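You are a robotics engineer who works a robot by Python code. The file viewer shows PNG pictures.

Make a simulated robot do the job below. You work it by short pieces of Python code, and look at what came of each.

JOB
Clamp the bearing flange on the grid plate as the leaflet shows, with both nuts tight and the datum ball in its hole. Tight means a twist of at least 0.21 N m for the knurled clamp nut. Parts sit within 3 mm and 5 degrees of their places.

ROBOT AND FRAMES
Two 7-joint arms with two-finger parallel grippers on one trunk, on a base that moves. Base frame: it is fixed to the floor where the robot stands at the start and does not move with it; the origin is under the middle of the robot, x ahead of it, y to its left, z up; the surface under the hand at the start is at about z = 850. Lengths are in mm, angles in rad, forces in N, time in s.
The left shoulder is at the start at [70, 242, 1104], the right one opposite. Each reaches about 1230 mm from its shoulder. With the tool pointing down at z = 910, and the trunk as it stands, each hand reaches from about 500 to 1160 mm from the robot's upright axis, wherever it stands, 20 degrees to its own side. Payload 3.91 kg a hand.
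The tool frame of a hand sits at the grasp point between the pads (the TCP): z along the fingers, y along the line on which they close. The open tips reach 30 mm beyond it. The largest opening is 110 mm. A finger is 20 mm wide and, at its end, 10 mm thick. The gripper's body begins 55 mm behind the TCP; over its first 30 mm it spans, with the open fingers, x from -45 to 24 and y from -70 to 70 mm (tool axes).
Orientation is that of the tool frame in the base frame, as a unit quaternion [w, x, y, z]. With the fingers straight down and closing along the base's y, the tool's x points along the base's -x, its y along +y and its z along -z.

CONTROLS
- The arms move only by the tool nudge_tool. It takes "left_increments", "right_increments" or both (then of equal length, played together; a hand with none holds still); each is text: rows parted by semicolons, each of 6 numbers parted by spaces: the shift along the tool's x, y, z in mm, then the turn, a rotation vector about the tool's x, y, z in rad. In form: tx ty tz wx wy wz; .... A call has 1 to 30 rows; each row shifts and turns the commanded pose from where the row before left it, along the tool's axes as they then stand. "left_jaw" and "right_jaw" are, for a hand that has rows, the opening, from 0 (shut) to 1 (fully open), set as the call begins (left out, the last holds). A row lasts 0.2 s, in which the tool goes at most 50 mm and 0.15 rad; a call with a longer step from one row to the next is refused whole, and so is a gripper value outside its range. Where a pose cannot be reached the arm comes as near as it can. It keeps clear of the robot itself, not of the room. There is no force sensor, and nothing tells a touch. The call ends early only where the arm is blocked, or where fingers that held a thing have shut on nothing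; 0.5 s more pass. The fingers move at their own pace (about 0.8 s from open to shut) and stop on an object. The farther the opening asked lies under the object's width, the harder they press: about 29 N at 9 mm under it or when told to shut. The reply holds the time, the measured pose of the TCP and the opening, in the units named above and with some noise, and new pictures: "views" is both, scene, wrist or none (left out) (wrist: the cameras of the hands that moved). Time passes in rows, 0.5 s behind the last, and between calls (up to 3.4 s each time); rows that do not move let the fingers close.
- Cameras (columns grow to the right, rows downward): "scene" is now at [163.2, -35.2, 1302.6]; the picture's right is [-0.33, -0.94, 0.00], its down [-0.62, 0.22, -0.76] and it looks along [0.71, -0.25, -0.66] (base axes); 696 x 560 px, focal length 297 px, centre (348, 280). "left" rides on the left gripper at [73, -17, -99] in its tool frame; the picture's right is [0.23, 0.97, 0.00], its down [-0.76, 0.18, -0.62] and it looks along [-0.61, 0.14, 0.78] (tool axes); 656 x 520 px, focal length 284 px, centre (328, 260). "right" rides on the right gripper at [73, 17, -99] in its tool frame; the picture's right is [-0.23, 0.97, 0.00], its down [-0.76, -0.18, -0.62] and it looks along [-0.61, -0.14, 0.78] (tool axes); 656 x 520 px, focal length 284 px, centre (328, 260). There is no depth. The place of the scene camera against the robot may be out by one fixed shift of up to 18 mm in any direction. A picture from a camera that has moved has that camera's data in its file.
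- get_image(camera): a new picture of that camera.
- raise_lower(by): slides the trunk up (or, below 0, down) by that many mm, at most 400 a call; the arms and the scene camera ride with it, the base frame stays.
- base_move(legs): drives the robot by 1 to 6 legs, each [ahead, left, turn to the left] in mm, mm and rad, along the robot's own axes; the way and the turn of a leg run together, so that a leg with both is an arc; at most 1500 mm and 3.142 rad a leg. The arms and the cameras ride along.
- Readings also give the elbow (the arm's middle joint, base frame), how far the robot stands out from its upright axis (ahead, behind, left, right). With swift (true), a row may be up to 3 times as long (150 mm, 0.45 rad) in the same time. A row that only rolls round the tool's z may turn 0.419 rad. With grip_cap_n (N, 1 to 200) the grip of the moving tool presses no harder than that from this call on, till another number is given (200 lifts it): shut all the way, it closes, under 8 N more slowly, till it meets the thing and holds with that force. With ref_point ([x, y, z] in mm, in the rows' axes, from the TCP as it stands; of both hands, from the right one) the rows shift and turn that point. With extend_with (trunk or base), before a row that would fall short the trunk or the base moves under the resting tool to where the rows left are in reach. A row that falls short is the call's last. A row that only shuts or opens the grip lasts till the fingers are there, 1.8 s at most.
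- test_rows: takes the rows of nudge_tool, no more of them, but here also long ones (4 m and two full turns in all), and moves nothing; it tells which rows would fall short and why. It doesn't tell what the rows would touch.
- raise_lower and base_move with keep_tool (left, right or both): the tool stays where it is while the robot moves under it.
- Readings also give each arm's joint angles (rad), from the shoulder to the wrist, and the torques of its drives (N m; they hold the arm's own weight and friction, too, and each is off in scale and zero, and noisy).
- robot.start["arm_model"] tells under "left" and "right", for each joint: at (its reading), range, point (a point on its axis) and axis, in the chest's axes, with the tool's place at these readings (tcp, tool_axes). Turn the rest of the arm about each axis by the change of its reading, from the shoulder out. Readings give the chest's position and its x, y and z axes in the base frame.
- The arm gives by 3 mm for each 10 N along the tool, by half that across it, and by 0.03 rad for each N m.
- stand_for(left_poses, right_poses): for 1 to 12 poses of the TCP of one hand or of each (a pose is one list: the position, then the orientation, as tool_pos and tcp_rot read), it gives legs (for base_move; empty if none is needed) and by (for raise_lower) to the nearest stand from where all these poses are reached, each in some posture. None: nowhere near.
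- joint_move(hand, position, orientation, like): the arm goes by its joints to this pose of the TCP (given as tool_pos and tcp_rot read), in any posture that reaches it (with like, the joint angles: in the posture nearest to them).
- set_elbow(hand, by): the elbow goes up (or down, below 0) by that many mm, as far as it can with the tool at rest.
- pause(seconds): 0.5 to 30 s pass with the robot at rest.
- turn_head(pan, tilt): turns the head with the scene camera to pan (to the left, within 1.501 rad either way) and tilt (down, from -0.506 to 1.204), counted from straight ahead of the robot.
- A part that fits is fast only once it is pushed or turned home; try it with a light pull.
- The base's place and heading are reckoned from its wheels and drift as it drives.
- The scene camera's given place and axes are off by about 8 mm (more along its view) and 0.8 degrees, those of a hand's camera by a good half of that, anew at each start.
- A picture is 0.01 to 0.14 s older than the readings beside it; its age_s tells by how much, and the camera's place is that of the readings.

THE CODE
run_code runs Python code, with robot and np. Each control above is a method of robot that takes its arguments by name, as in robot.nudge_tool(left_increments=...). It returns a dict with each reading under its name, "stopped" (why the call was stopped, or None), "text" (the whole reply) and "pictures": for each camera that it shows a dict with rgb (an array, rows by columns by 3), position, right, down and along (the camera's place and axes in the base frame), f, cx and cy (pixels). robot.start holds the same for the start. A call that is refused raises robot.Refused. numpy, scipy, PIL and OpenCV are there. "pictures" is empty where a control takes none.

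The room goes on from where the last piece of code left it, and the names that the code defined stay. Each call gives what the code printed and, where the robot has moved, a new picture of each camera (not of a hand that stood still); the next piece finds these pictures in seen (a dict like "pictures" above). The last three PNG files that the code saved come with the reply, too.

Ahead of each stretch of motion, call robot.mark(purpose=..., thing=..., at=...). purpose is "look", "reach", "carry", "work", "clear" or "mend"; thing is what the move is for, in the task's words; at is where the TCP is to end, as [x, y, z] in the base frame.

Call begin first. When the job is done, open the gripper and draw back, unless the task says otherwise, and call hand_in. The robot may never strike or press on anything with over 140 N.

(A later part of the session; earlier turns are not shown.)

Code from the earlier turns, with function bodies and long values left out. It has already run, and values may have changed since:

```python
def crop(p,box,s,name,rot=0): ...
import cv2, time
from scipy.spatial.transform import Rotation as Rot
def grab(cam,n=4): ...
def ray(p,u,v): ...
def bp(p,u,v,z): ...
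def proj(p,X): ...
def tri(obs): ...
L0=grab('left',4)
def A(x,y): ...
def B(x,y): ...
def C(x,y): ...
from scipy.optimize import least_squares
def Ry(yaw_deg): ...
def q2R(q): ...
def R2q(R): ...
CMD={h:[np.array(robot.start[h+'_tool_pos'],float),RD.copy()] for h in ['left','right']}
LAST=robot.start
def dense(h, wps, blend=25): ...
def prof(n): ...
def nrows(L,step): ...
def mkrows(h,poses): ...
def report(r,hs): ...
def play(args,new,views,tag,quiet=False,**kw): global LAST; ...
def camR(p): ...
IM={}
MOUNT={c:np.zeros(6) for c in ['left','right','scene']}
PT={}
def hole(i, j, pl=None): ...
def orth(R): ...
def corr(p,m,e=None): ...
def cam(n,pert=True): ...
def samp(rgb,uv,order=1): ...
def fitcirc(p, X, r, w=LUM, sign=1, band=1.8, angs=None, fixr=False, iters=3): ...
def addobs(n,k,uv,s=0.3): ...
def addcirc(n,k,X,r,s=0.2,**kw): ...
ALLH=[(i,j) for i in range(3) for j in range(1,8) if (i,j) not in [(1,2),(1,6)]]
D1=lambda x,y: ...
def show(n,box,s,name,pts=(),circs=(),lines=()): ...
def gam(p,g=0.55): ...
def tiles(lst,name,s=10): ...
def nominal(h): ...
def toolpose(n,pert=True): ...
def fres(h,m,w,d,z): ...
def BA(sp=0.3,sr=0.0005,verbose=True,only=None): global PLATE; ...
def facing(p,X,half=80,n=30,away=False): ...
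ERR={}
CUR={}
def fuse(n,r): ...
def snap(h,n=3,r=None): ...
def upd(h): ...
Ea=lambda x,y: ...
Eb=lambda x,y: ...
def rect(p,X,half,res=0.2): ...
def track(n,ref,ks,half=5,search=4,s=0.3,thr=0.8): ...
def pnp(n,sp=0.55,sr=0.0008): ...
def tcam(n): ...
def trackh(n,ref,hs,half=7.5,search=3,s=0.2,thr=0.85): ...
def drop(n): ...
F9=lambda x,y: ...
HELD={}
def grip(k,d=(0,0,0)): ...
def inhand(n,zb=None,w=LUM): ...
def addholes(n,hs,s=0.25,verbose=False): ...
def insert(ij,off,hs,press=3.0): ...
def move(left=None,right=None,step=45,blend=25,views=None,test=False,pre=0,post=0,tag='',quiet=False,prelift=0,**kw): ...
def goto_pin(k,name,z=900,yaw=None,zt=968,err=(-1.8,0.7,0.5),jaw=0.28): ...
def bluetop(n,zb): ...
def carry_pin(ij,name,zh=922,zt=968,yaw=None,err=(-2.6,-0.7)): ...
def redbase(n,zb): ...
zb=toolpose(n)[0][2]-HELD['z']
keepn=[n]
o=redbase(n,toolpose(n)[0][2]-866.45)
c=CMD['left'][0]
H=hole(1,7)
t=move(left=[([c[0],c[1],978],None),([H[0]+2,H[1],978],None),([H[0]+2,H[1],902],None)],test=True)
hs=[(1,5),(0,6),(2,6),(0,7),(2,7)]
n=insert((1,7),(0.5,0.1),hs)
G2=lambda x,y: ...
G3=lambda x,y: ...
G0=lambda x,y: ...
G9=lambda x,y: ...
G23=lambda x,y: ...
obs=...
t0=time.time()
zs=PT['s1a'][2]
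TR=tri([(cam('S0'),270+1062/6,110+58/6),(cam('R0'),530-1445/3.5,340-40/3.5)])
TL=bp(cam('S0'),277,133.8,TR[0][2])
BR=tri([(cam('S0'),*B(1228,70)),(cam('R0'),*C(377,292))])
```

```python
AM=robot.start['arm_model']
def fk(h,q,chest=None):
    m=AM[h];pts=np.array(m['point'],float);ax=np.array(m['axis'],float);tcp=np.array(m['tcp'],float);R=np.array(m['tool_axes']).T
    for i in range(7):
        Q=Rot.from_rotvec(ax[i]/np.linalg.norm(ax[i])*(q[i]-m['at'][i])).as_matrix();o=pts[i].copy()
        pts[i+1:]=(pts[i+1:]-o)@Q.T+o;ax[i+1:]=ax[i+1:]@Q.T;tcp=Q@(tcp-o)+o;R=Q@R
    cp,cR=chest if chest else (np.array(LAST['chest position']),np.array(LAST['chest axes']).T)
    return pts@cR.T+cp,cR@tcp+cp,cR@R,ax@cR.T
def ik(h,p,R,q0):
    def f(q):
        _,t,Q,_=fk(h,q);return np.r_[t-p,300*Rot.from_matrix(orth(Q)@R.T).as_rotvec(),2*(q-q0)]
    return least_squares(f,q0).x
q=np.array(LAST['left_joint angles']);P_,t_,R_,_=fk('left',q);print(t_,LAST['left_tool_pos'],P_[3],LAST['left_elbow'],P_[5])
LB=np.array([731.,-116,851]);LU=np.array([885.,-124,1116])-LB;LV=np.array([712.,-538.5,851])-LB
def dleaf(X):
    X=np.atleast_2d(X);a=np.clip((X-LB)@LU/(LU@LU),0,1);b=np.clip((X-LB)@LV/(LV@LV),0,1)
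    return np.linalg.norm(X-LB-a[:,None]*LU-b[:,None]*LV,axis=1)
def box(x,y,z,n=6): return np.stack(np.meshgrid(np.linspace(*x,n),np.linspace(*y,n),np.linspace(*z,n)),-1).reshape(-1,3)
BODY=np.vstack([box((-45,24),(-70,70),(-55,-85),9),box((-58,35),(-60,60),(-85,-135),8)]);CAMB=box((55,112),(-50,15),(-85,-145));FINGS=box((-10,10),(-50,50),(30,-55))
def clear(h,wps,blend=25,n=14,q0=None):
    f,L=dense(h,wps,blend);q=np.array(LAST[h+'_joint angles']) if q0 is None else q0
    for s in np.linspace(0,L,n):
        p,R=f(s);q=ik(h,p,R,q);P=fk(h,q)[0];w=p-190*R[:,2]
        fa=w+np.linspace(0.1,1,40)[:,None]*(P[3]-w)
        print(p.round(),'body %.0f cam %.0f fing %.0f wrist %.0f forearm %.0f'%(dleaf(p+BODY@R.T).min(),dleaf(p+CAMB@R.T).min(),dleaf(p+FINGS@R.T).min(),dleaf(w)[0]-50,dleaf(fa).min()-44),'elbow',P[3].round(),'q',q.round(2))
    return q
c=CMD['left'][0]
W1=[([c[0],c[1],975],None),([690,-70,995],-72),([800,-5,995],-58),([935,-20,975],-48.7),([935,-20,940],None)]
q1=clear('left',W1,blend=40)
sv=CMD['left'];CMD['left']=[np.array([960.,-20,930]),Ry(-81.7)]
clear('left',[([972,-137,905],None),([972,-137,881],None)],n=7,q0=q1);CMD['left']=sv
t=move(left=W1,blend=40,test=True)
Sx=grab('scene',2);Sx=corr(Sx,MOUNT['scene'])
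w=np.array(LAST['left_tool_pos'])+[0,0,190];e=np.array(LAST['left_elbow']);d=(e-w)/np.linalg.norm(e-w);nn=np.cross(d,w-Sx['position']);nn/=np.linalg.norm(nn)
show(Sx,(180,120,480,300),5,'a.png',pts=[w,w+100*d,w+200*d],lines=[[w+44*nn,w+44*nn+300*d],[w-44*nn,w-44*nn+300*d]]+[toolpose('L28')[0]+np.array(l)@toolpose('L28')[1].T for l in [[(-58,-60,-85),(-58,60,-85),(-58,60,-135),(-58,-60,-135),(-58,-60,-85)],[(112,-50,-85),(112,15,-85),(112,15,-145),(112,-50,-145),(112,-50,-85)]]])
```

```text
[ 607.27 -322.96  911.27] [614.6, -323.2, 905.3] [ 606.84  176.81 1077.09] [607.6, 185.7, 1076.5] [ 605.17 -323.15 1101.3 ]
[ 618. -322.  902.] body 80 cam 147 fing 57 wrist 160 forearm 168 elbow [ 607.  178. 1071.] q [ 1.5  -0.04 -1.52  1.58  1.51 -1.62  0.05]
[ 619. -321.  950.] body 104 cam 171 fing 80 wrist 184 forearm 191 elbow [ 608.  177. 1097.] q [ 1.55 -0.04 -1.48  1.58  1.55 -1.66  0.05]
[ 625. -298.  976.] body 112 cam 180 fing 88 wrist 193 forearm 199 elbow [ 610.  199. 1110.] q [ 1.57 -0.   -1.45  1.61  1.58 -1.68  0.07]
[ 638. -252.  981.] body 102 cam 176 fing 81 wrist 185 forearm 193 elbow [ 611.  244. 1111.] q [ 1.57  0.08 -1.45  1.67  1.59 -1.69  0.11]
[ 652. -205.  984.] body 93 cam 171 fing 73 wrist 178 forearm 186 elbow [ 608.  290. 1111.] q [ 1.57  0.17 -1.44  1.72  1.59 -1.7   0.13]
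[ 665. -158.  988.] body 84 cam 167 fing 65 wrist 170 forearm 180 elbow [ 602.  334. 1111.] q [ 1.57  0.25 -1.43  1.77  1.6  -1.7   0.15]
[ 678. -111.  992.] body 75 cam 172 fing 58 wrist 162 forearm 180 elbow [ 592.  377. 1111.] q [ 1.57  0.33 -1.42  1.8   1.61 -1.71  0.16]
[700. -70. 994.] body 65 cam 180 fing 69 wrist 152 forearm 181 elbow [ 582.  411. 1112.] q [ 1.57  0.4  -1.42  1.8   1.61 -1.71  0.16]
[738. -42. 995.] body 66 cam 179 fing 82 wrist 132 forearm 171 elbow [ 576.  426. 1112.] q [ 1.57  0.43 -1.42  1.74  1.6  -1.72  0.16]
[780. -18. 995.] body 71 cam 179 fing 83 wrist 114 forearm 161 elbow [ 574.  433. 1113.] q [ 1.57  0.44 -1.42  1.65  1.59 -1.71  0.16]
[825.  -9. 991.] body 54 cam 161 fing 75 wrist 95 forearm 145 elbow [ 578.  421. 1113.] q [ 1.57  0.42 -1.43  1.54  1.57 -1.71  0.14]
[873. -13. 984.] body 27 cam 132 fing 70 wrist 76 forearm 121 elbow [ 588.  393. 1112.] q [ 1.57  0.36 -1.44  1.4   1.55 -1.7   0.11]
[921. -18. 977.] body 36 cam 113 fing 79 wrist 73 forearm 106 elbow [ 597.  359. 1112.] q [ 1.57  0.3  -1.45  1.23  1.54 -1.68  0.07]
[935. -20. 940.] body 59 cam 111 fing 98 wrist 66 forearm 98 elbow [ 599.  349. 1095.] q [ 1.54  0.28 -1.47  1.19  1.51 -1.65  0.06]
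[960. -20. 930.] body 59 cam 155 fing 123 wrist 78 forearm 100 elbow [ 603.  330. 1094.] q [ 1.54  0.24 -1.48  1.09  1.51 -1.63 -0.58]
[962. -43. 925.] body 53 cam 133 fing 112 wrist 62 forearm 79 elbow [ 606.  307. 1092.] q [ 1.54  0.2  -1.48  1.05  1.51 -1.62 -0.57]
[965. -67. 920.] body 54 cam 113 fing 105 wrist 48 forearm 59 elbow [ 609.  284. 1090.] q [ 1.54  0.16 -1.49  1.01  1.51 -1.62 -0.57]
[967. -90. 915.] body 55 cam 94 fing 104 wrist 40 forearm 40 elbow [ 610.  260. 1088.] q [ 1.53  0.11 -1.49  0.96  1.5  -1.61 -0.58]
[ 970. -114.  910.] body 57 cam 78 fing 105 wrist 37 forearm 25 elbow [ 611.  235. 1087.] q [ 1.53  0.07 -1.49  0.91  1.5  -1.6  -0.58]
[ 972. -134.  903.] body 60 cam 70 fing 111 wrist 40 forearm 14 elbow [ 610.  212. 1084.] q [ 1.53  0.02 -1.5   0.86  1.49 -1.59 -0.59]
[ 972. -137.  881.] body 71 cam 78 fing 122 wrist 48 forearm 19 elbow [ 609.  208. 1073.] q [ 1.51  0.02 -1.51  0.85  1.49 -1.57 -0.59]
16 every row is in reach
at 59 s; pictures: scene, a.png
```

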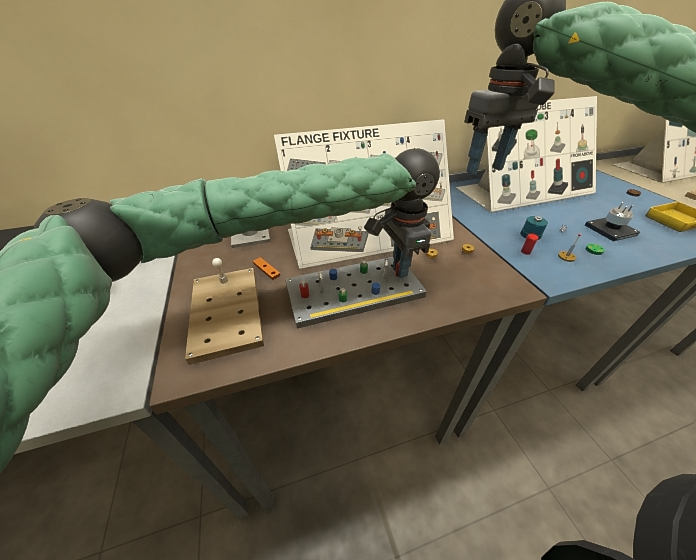

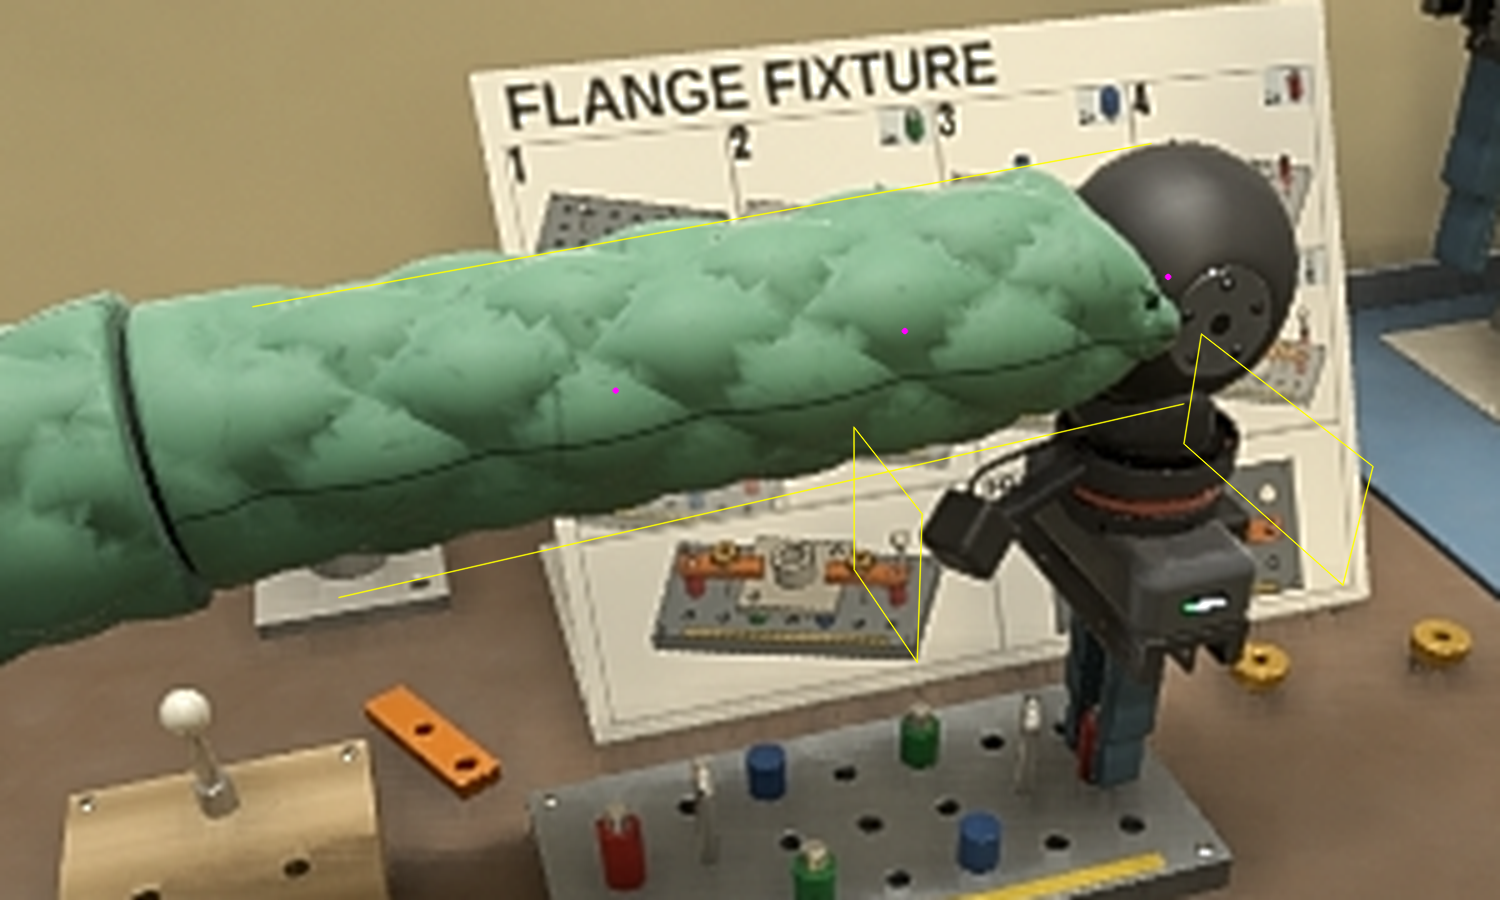

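```python
robot.mark(purpose='reach',thing='bearing flange',at=[933,-21,893])
c=CMD['left'][0]
W1=[([c[0],c[1],975],None),([690,-65,995],-75),([810,8,990],-62),([935,-20,965],-48.7),([935,-20,935],None)]
r=move(left=W1,blend=35,step=42,pre=2,prelift=2.5,left_jaw=0.6,tag='over flange')
n=snap('left')
show(n,(120,60,560,340),3.4,'a.png',pts=[PT[k] for k in PT if k[0] in 'fs'])
```

```text
# 30 over flange
t 63.7 left pos [932.5 -22.  936.1] err [-2.5 -2.   1.1] rot err mrad [ 0.82  1.82 -1.29] open 66.3 stopped None
   q [1.546, 0.29, -1.464, 1.234, 1.51, -1.649, 0.091] tau [58.37, 0.53, 16.7, -0.29, -0.07, -0.17, 0.1] elbow [600.6, 362.4, 1096.6] chest [11.0, -3.8, 1103.7]
L29 tool [932.48 -22.09 935.01] err [-2.52 -2.09  0.01] rot [ 1.23  0.92 -0.15]
at 64 s; pictures: scene, left, a.png
```

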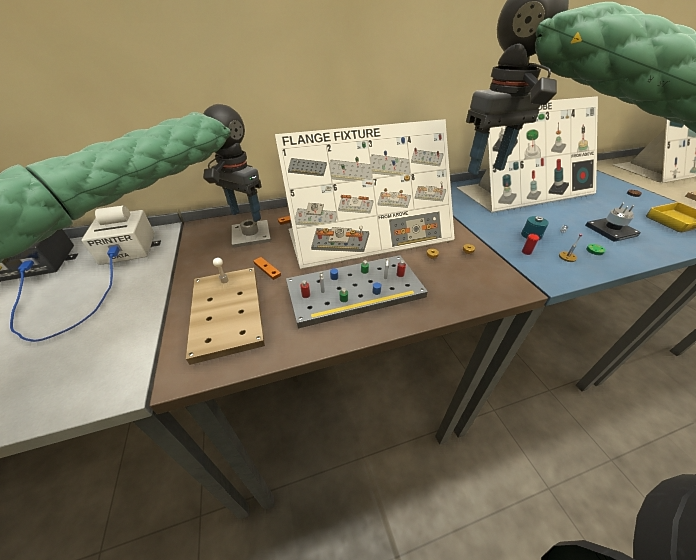

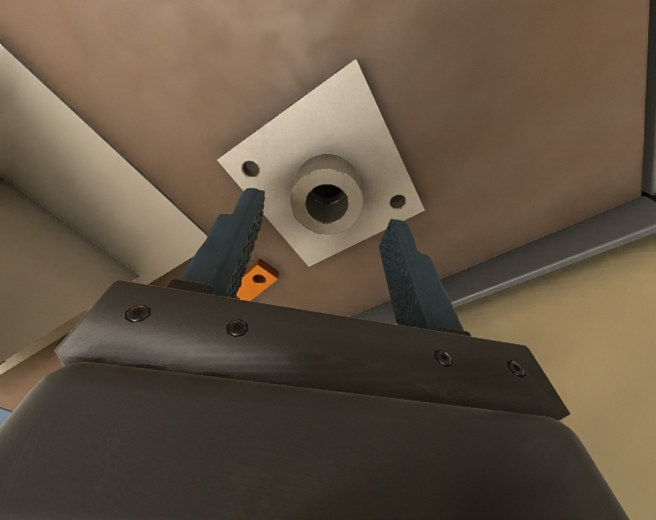

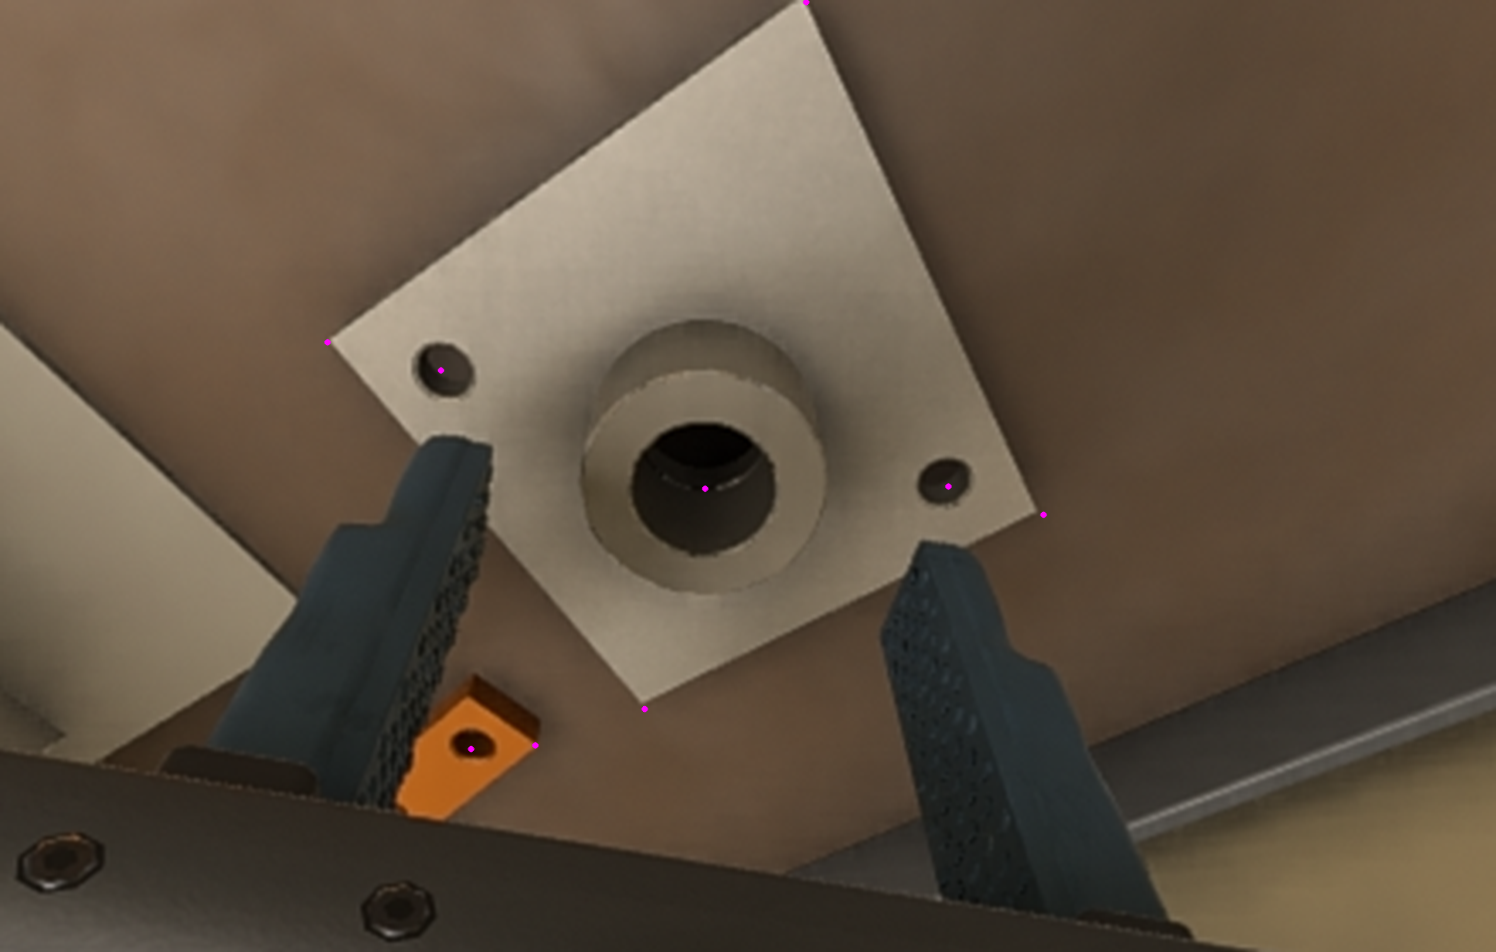

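```python
K=lambda x,y:(120+x/3.4,60+y/3.4)
addcirc(n,'fhNR',bp(cam(n),*K(444,369),858.3),5.3,band=1.2,s=0.25);addcirc(n,'fhFL',bp(cam(n),*K(944,481),858.3),5.3,band=1.2,s=0.25);addcirc(n,'fbore',PT['fbore'],13,s=0.25)
for k,uv in dict(fNR=K(329,340),fFL=K(1038,511),fFR=K(643,704),fNL=K(803,-2),s2a=K(472,745),s2c1=K(540,742)).items(): addobs(n,k,uv,0.45)
BA(0.55,0.0008,only=['fhNR','fhFL','fbore','fNR','fFL','fFR','fNL','s2a','s2c1',n]);upd('left')
d=PT['fhFL']-PT['fhNR'];print('hole dist',np.linalg.norm(d[:2]),np.linalg.norm(hole(0,3)-hole(2,5)),'angle',np.degrees(np.arctan2(d[1],d[0])),(PT['fhFL']+PT['fhNR'])/2)
T=np.r_[PT['fbore'][:2],893.0]
assert np.linalg.norm(T[:2]-[933,-21.5])<3
r=move(left=[(T-ERR['left'],None)],step=18,tag='down flange')
n=snap('left');p,R=toolpose(n)
o=fitcirc(tcam(n),[0,0,p[2]-PT['fbore'][2]],13,band=3);print(o);o=o[0]
assert np.abs(o[:2]).max()<3
r=move(left=[(CMD['left'][0]+R@[o[0],o[1],0],None)],post=1,left_jaw=0,tag='grip flange')
n=snap('left')
def flange_in_hand(n,z0,fix=False):
    q=tcam(n);D=np.linalg.norm(hole(0,3)-hole(2,5));z=z0;E=[np.array([0,-51.,z]),np.array([0,51.,z])]
    for it in range(3):
        o=[fitcirc(q,e,5.2,band=3 if it==0 else 1) for e in E];uv=[proj(q,a[0]) for a in o]
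        d=np.linalg.norm(o[0][0]-o[1][0])
        if not fix: z=q['position'][2]+(z-q['position'][2])*D/d
        E=[bp(q,*u,z) for u in uv]
    print('holes in hand',E,[np.round(a[1:],2) for a in o],'d',d);return E
E=flange_in_hand(n,34.5)
show(tcam(n),(180,60,500,320),4,'a.png',circs=[(e,5.2) for e in E])
```

```text
L29 fhNR [895.67 -55.38 858.3 ] r 5.30 e 0.13 in 0.94
  L29 fhFL [971.2   11.66 858.3 ] r 5.27 e 0.08 in 1.00
  L29 fbore [933.19 -21.8  885.03] r 12.70 e 0.08 in 0.98
left [ 0.31 -0.9  -6.15 -1.54  6.78 -6.67] +- [0.16 0.46 0.67 0.99 0.91 0.71]
right [-3.56  2.15 -1.88  3.98 -2.33 -3.83] +- [0.21 0.5  0.66 1.66 1.21 0.89]
scene [-2.98 -4.35  6.77 -4.56 -0.79  6.8 ] +- [1.35 1.48 1.02 2.07 1.99 1.29]
plate [ 618.94 -214.31  865.88   -2.07   36.03] +- [0.18 0.25 0.8  0.05 0.03]
   fFL [989.27  24.79 858.63] +- [0.83 0.49 1.24]
   fFR [983.33 -75.1  858.84] +- [0.97 0.66 1.15]
   fNL [885.58  30.69 858.11] +- [0.44 0.36 0.91]
   fNR [879.24 -69.47 858.23] +- [0.49 0.46 0.94]
   fbore [933.83 -22.1  884.74] +- [0.52 0.4  0.95]
   fhFL [971.85  11.59 858.45] +- [0.65 0.41 1.11]
   fhNR [895.97 -55.95 858.14] +- [0.47 0.42 0.94]
   s2a [ 969.25 -118.79  858.74] +- [0.84 0.69 1.03]
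   s2c1 [ 978.44 -104.98  858.34] +- [0.92 0.67 1.03]
L29 9 rms 0.27 max 0.74 s2c1 [ 0.15  0.03  0.89 -0.17 -0.21 -0.18]
L29 tool [932.64 -22.09 935.92] err [-2.36 -2.09  0.92] rot [ 1.05  0.7  -0.32]
hole dist 101.5896116887165 101.9143767772843 angle 41.66898465804637 [933.91 -22.18 858.3 ]
# 31 down flange
t 65.0 left pos [932.6 -19.3 892.7] err [-3.59  0.71  0.63] rot err mrad [ 0.82  1.82 -1.29] open 66.3 stopped None
   q [1.51, 0.293, -1.487, 1.234, 1.487, -1.606, 0.086] tau [57.43, -1.79, 15.51, 0.83, -0.22, -0.18, 0.03] elbow [598.9, 364.6, 1073.1] chest [11.1, -3.8, 1103.5]
L30 tool [932.78 -19.33 892.73] err [-3.41  0.68  0.66] rot [ 0.95  0.82 -0.4 ]
(array([-2.37, -1.21,  7.99]), np.float64(12.826012666028763), np.float64(0.0753943832532693), np.float64(0.9583333333333334))
# 32 grip flange
t 66.0 left pos [933.7 -23.1 891.5] err [-3.14 -0.51 -0.57] rot err mrad [3.47 2.82 0.53] open 43.6 stopped None
   q [1.508, 0.286, -1.487, 1.225, 1.487, -1.609, 0.086] tau [57.38, -0.96, 16.22, 0.38, -0.1, 0.07, 0.18] elbow [600.5, 360.2, 1075.1] chest [10.8, -3.7, 1103.5]
L31 tool [933.82 -23.07 892.01] err [-3.02 -0.48 -0.06] rot [2.09 1.74 0.18]
holes in hand [array([ -0.65, -50.81,  34.78]), array([-0.31, 51.1 , 34.78])] [array([5.3 , 0.14, 0.98]), array([5.25, 0.07, 1.  ])] d 101.91207930406006
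at 66 s; pictures: scene, left, a.png
```

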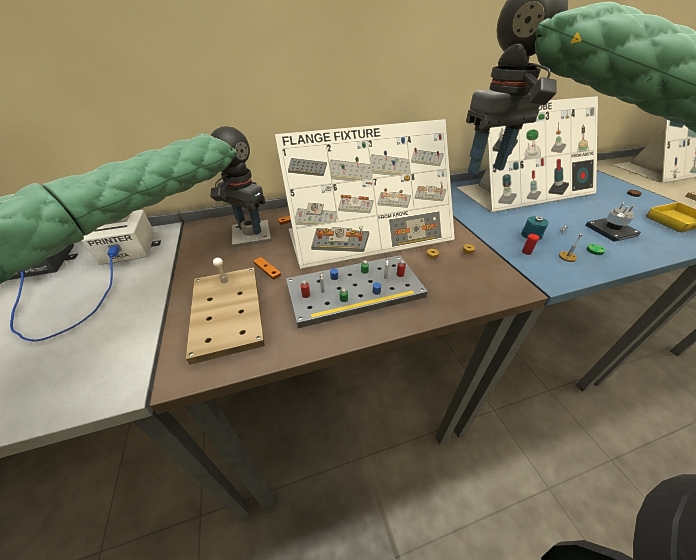

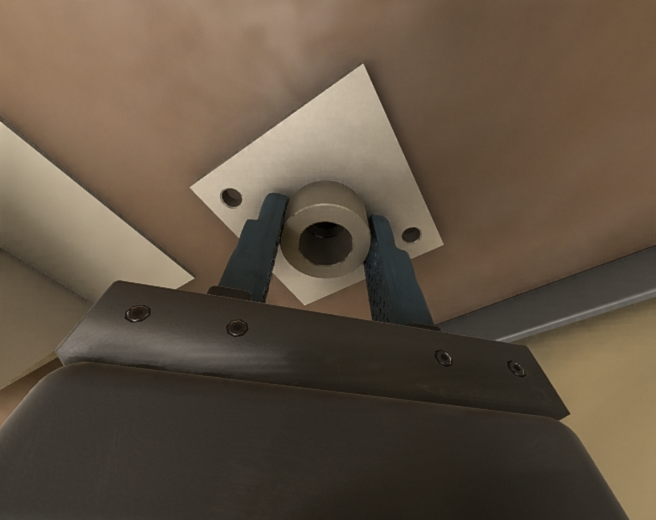

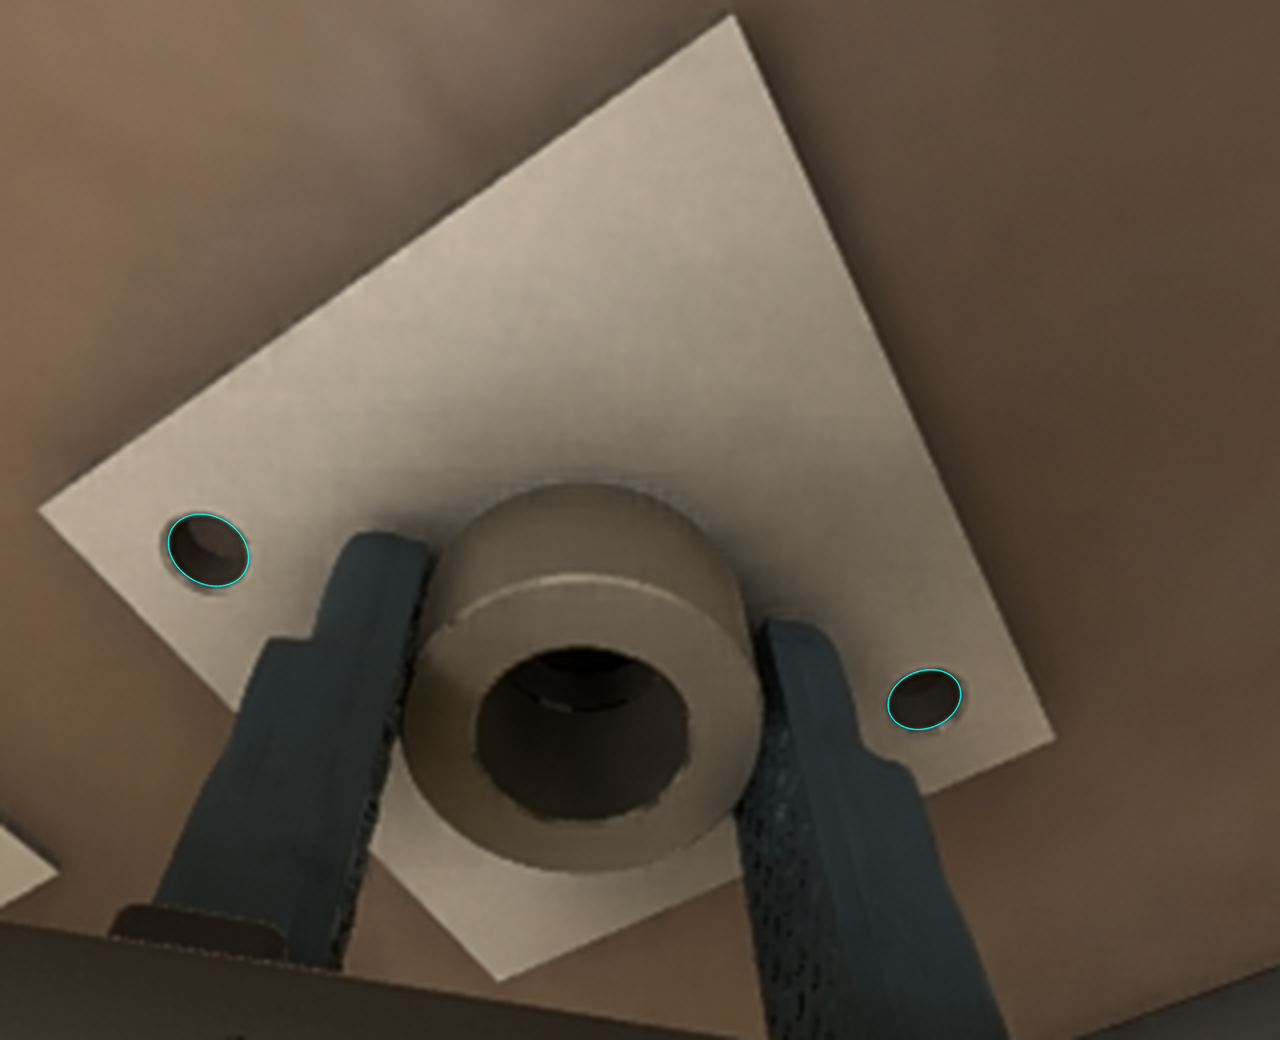

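```python
c=CMD['left'][0];H=hole(1,4)
W2=[([c[0],c[1],962],None),([820,15,992],-66),([680,-50,992],-102),([H[0]+2.8,H[1]+25,984],-137.26),([H[0]+2.8,H[1]+1,978],None),([H[0]+2.8,H[1]+1,950],None)]
f,L=dense('left',W2,35);m=1e9
for s in np.linspace(0,L,60):
    p,R=f(s);m=min(m,dleaf(p+BODY@R.T).min(),dleaf(p+CAMB@R.T).min(),dleaf(p+[0,0,-39])[0]-73)
print('min clear',m);assert m>25
t=move(left=W2,blend=35,step=36,test=True);assert t['text'].startswith('every')
robot.mark(purpose='carry',thing='bearing flange',at=[619,-214,930])
r=move(left=W2,blend=35,step=36,tag='flange over pins')
n=snap('left')
E2=flange_in_hand(n,34.78,True)
show(n,(100,0,560,330),3.2,'a.png',circs=[(hole(*h),5.2) for h in ALLH])
crop(grab('scene',3),(280,220,440,340),8,'b.png');crop(grab('right',3),(456,0,656,150),6,'c.png')
```

```text
min clear 31.623247982661248
21 every row is in reach
# 33 flange over pins
t 70.7 left pos [ 619.5 -213.3  951.6] err [-2.24  0.01  1.6 ] rot err mrad [3.   3.32 3.18] open 43.6 stopped None
   q [1.546, 0.154, -1.461, 1.801, 1.566, -1.679, -0.747] tau [50.08, -0.79, 19.39, -0.77, -0.22, -0.14, 0.22] elbow [610.5, 286.9, 1095.6] chest [10.0, -5.3, 1103.9]
L32 tool [ 619.52 -213.19  951.07] err [-2.22  0.13  1.07] rot [2.39 3.36 3.41]
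holes in hand [array([ -1.97, -50.97,  34.78]), array([-1.27, 51.77, 34.78])] [array([5.53, 0.25, 0.92]), array([5.68, 0.31, 0.79])] d 102.74175336429349
at 71 s; pictures: scene, left, a.png, b.png, c.png
```

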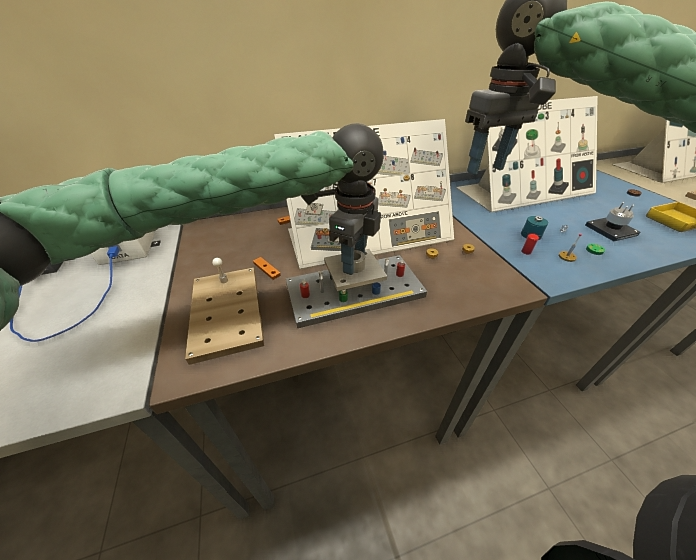

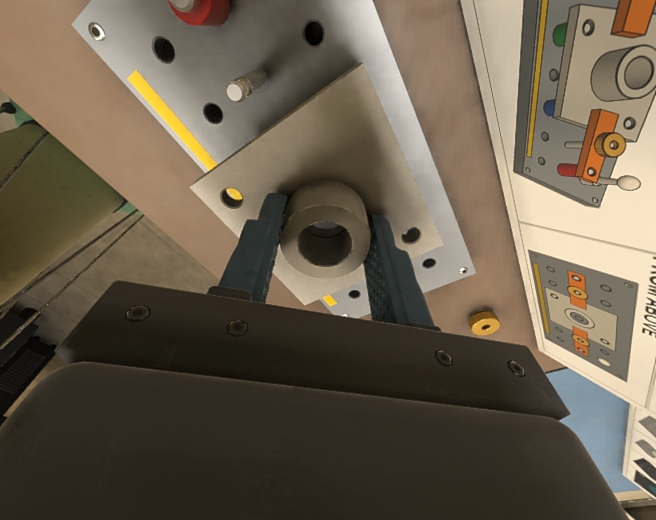

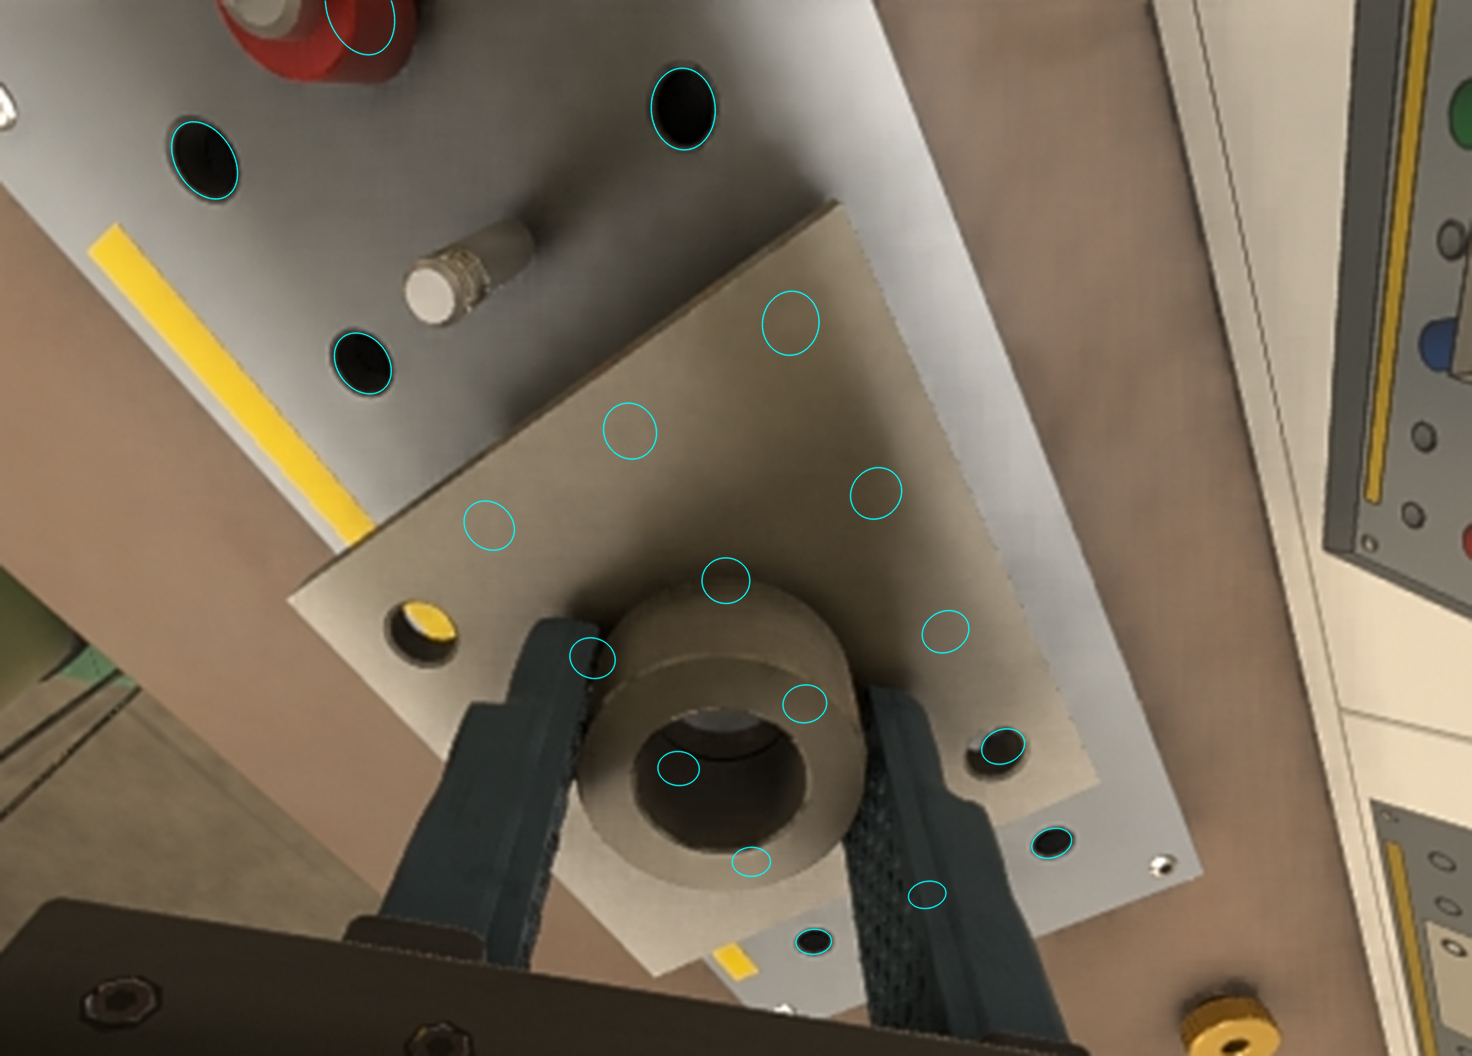

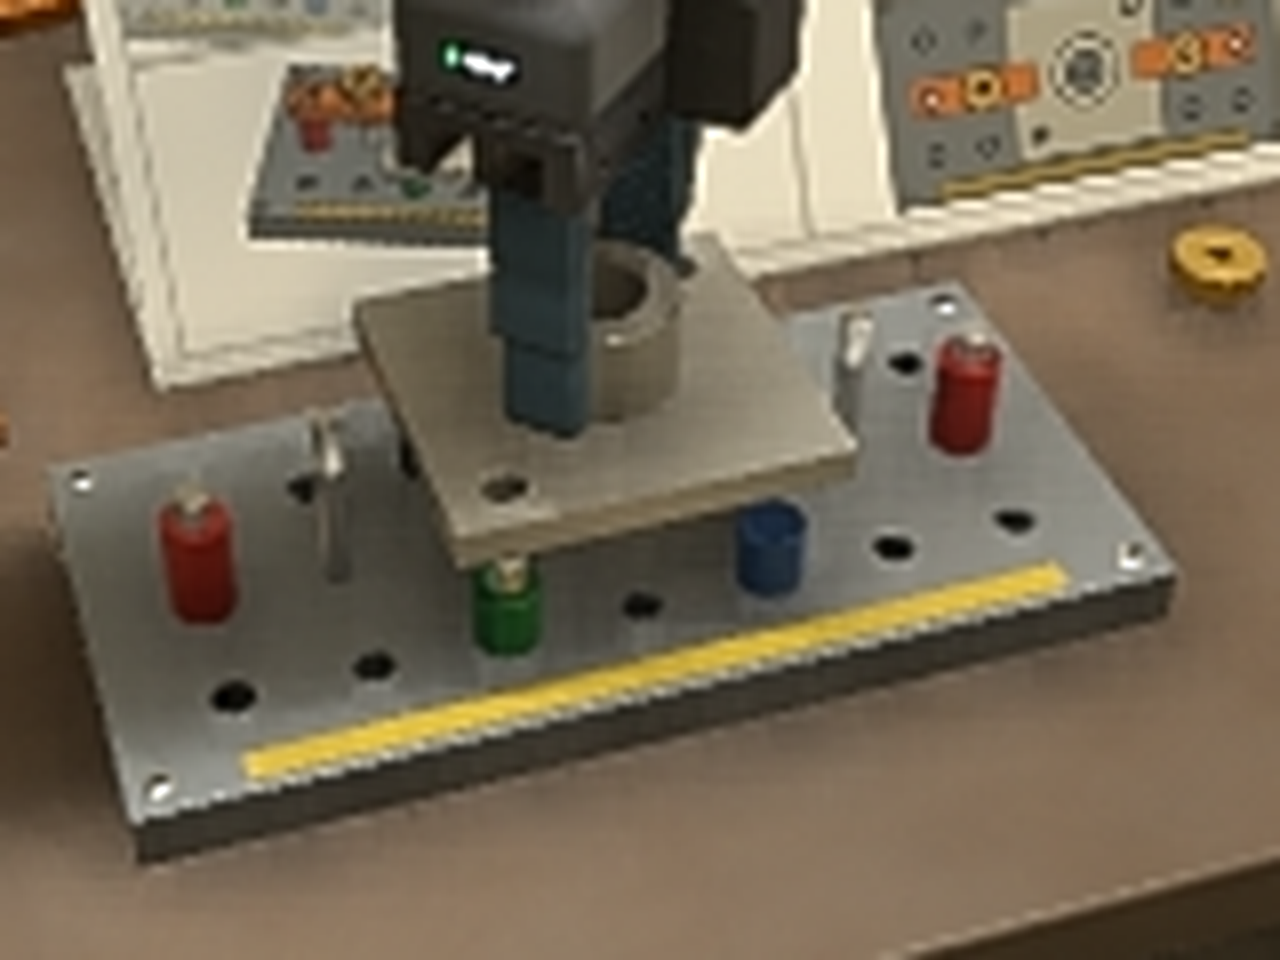

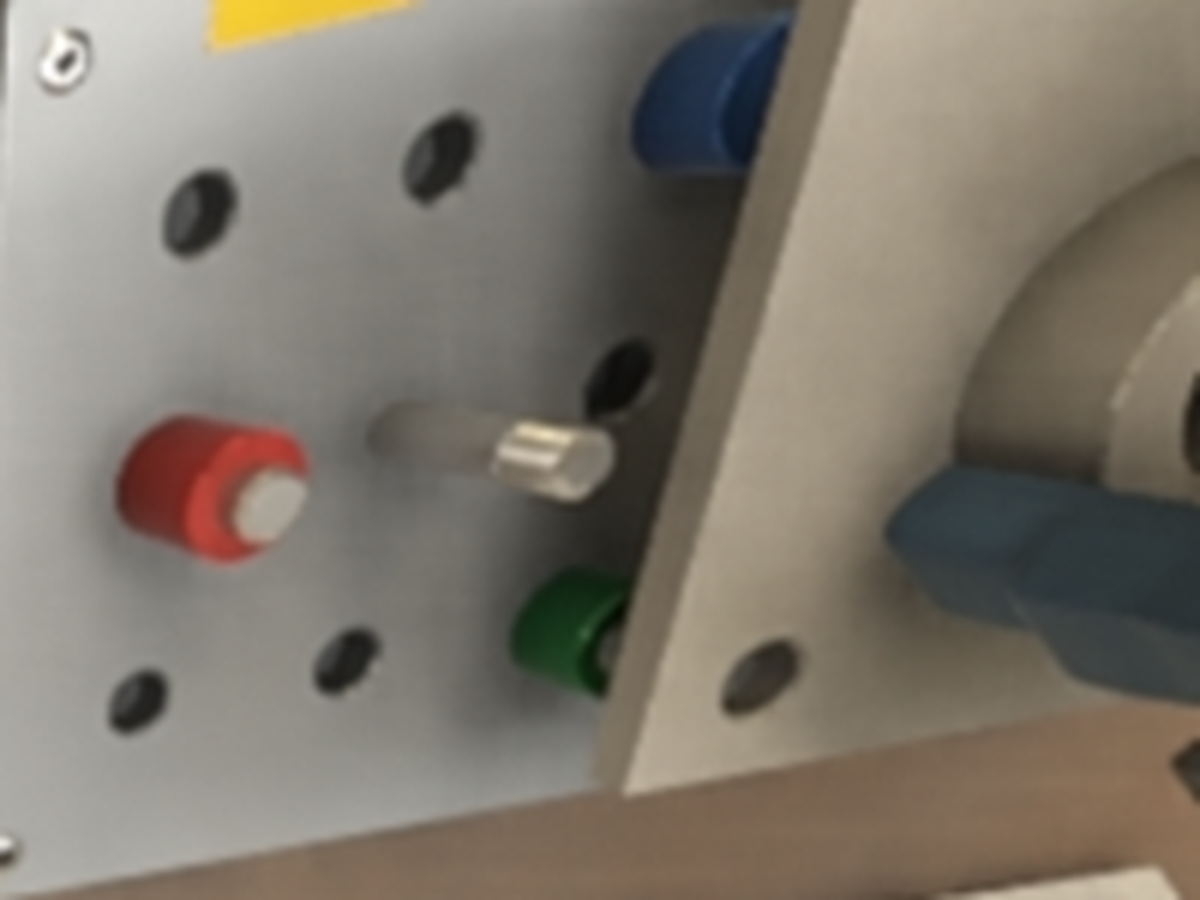

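```python
hs=[(0,1),(0,2),(2,2),(2,7),(0,7)]
addholes(n,hs)
addcirc(n,'stud1',bp(cam(n),100+429/3.2,295/3.2,919),3.5,w=np.array([0,0,1.]),sign=-1,band=1.0,s=0.3)
addobs('L5','stud1',(150+1013/3.6,20+641/3.6),0.5);addobs('L15','stud1',(100+571/3.6,556/3.6),0.5)
addobs('L11','stud2',(100+513/3.6,1040/3.6),0.4);addobs('L27','stud2',(120+831/3.6,648/3.6),0.5);addobs('R1','stud2',(430+745/6,463/6),0.4)
BA(0.55,0.0008,only=[n,'stud1','stud2']);p,R=upd('left');print(hole(1,2),hole(1,6))
def align(h,E,targets):
    p,R=toolpose(CUR[h]);A_=np.array([p+R@e for e in E]);B_=np.array(targets)
    a=A_[1]-A_[0];b=B_[1]-B_[0];dy=np.arctan2(a[0]*b[1]-a[1]*b[0],a[:2]@b[:2]);Q=Rot.from_euler('z',dy).as_matrix()
    d=B_.mean(0)-(p+Q@(A_.mean(0)-p));print('now',A_,'shift',d,'yaw mrad',dy*1e3);return d,Q
d,Q=align('left',[e+[0,0,9] for e in E],[hole(0,3),hole(2,5)])
assert np.linalg.norm(d[:2])<3
c,Rc=CMD['left']
r=move(left=[([c[0]+d[0],c[1]+d[1],c[2]-5],Q@Rc),([c[0]+d[0],c[1]+d[1],927],None)],step=5,blend=2,tag='flange down')
n=snap('left');addholes(n,hs[:4],0.3);p,R=pnp(n);align('left',E,[hole(0,3),hole(2,5)])
crop(IM[n][1],(160,40,500,320),4,'a.png')
crop(grab('scene',3),(280,220,440,340),8,'b.png');crop(grab('right',3),(456,0,656,150),6,'c.png')
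```

```text
bad hole L32 0 2 5.1 0.31899567815710794 0.75
L32 holes 4 e [0.15 0.16 0.23 0.24]
  L32 stud1 [ 621.09 -142.13  919.  ] r 3.08 e 0.01 in 1.00
left [ 0.35 -0.88 -6.1  -1.41  6.55 -6.72] +- [0.16 0.46 0.66 0.92 0.88 0.69]
right [-3.55  2.16 -1.83  4.08 -2.39 -3.9 ] +- [0.21 0.5  0.66 1.61 1.2  0.89]
scene [-3.01 -4.44  6.82 -4.74 -0.72  6.8 ] +- [1.35 1.47 1.01 2.05 1.98 1.29]
plate [ 618.95 -214.33  865.83   -2.07   36.03] +- [0.17 0.24 0.79 0.05 0.03]
   stud1 [ 621.28 -142.3   920.2 ] +- [0.2  0.26 0.84]
   stud2 [ 616.2  -286.43  920.72] +- [0.23 0.31 0.82]
L32 5 rms 0.17 max 0.22 ('h', 2, 2) [-0.14 -0.14  0.24  0.17  0.15 -0.6 ]
L32 tool [ 619.33 -213.28  951.3 ] err [-2.41  0.03  1.3 ] rot [2.55 3.51 2.81]
[ 621.55 -142.31  865.83] [ 616.36 -286.35  865.83]
now [[ 584.11 -176.39  907.73]
 [ 653.73 -250.82  907.3 ]] shift [  0.03  -0.73 -41.69] yaw mrad -2.735712874096877
# 34 flange down
t 72.4 left pos [ 619.3 -214.7  930.3] err [-2.47 -0.66  3.3 ] rot err mrad [ 2.59 -1.14  2.2 ] open 43.6 stopped None
   q [1.524, 0.154, -1.48, 1.803, 1.534, -1.663, -0.75] tau [46.24, -2.36, 13.5, -0.02, -0.14, -0.04, 0.08] elbow [606.2, 287.4, 1080.9] chest [9.2, -4.8, 1104.1]
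L33 tool [ 618.6  -214.08  930.64] err [-3.17 -0.04  3.64] rot [ 2.4  -1.45  2.23]
  bad hole L33 0 2 5.1 0.22946379413090456 0.7916666666666666
L33 holes 3 e [0.15 0.08 0.3 ]
L33 pnp 3 rms 0.21 [ 0.44 -0.38  0.    0.02 -0.1   0.7 ]
L33 tool [ 619.09 -214.49  930.64] err [-2.68 -0.45  3.64] rot [ 2.42 -1.55  2.93]
now [[ 584.18 -177.53  895.89]
 [ 653.61 -252.14  895.82]] shift [  0.06   0.51 -30.03] yaw mrad -0.12060459868357225
at 72 s; pictures: scene, left, a.png, b.png, c.png
```

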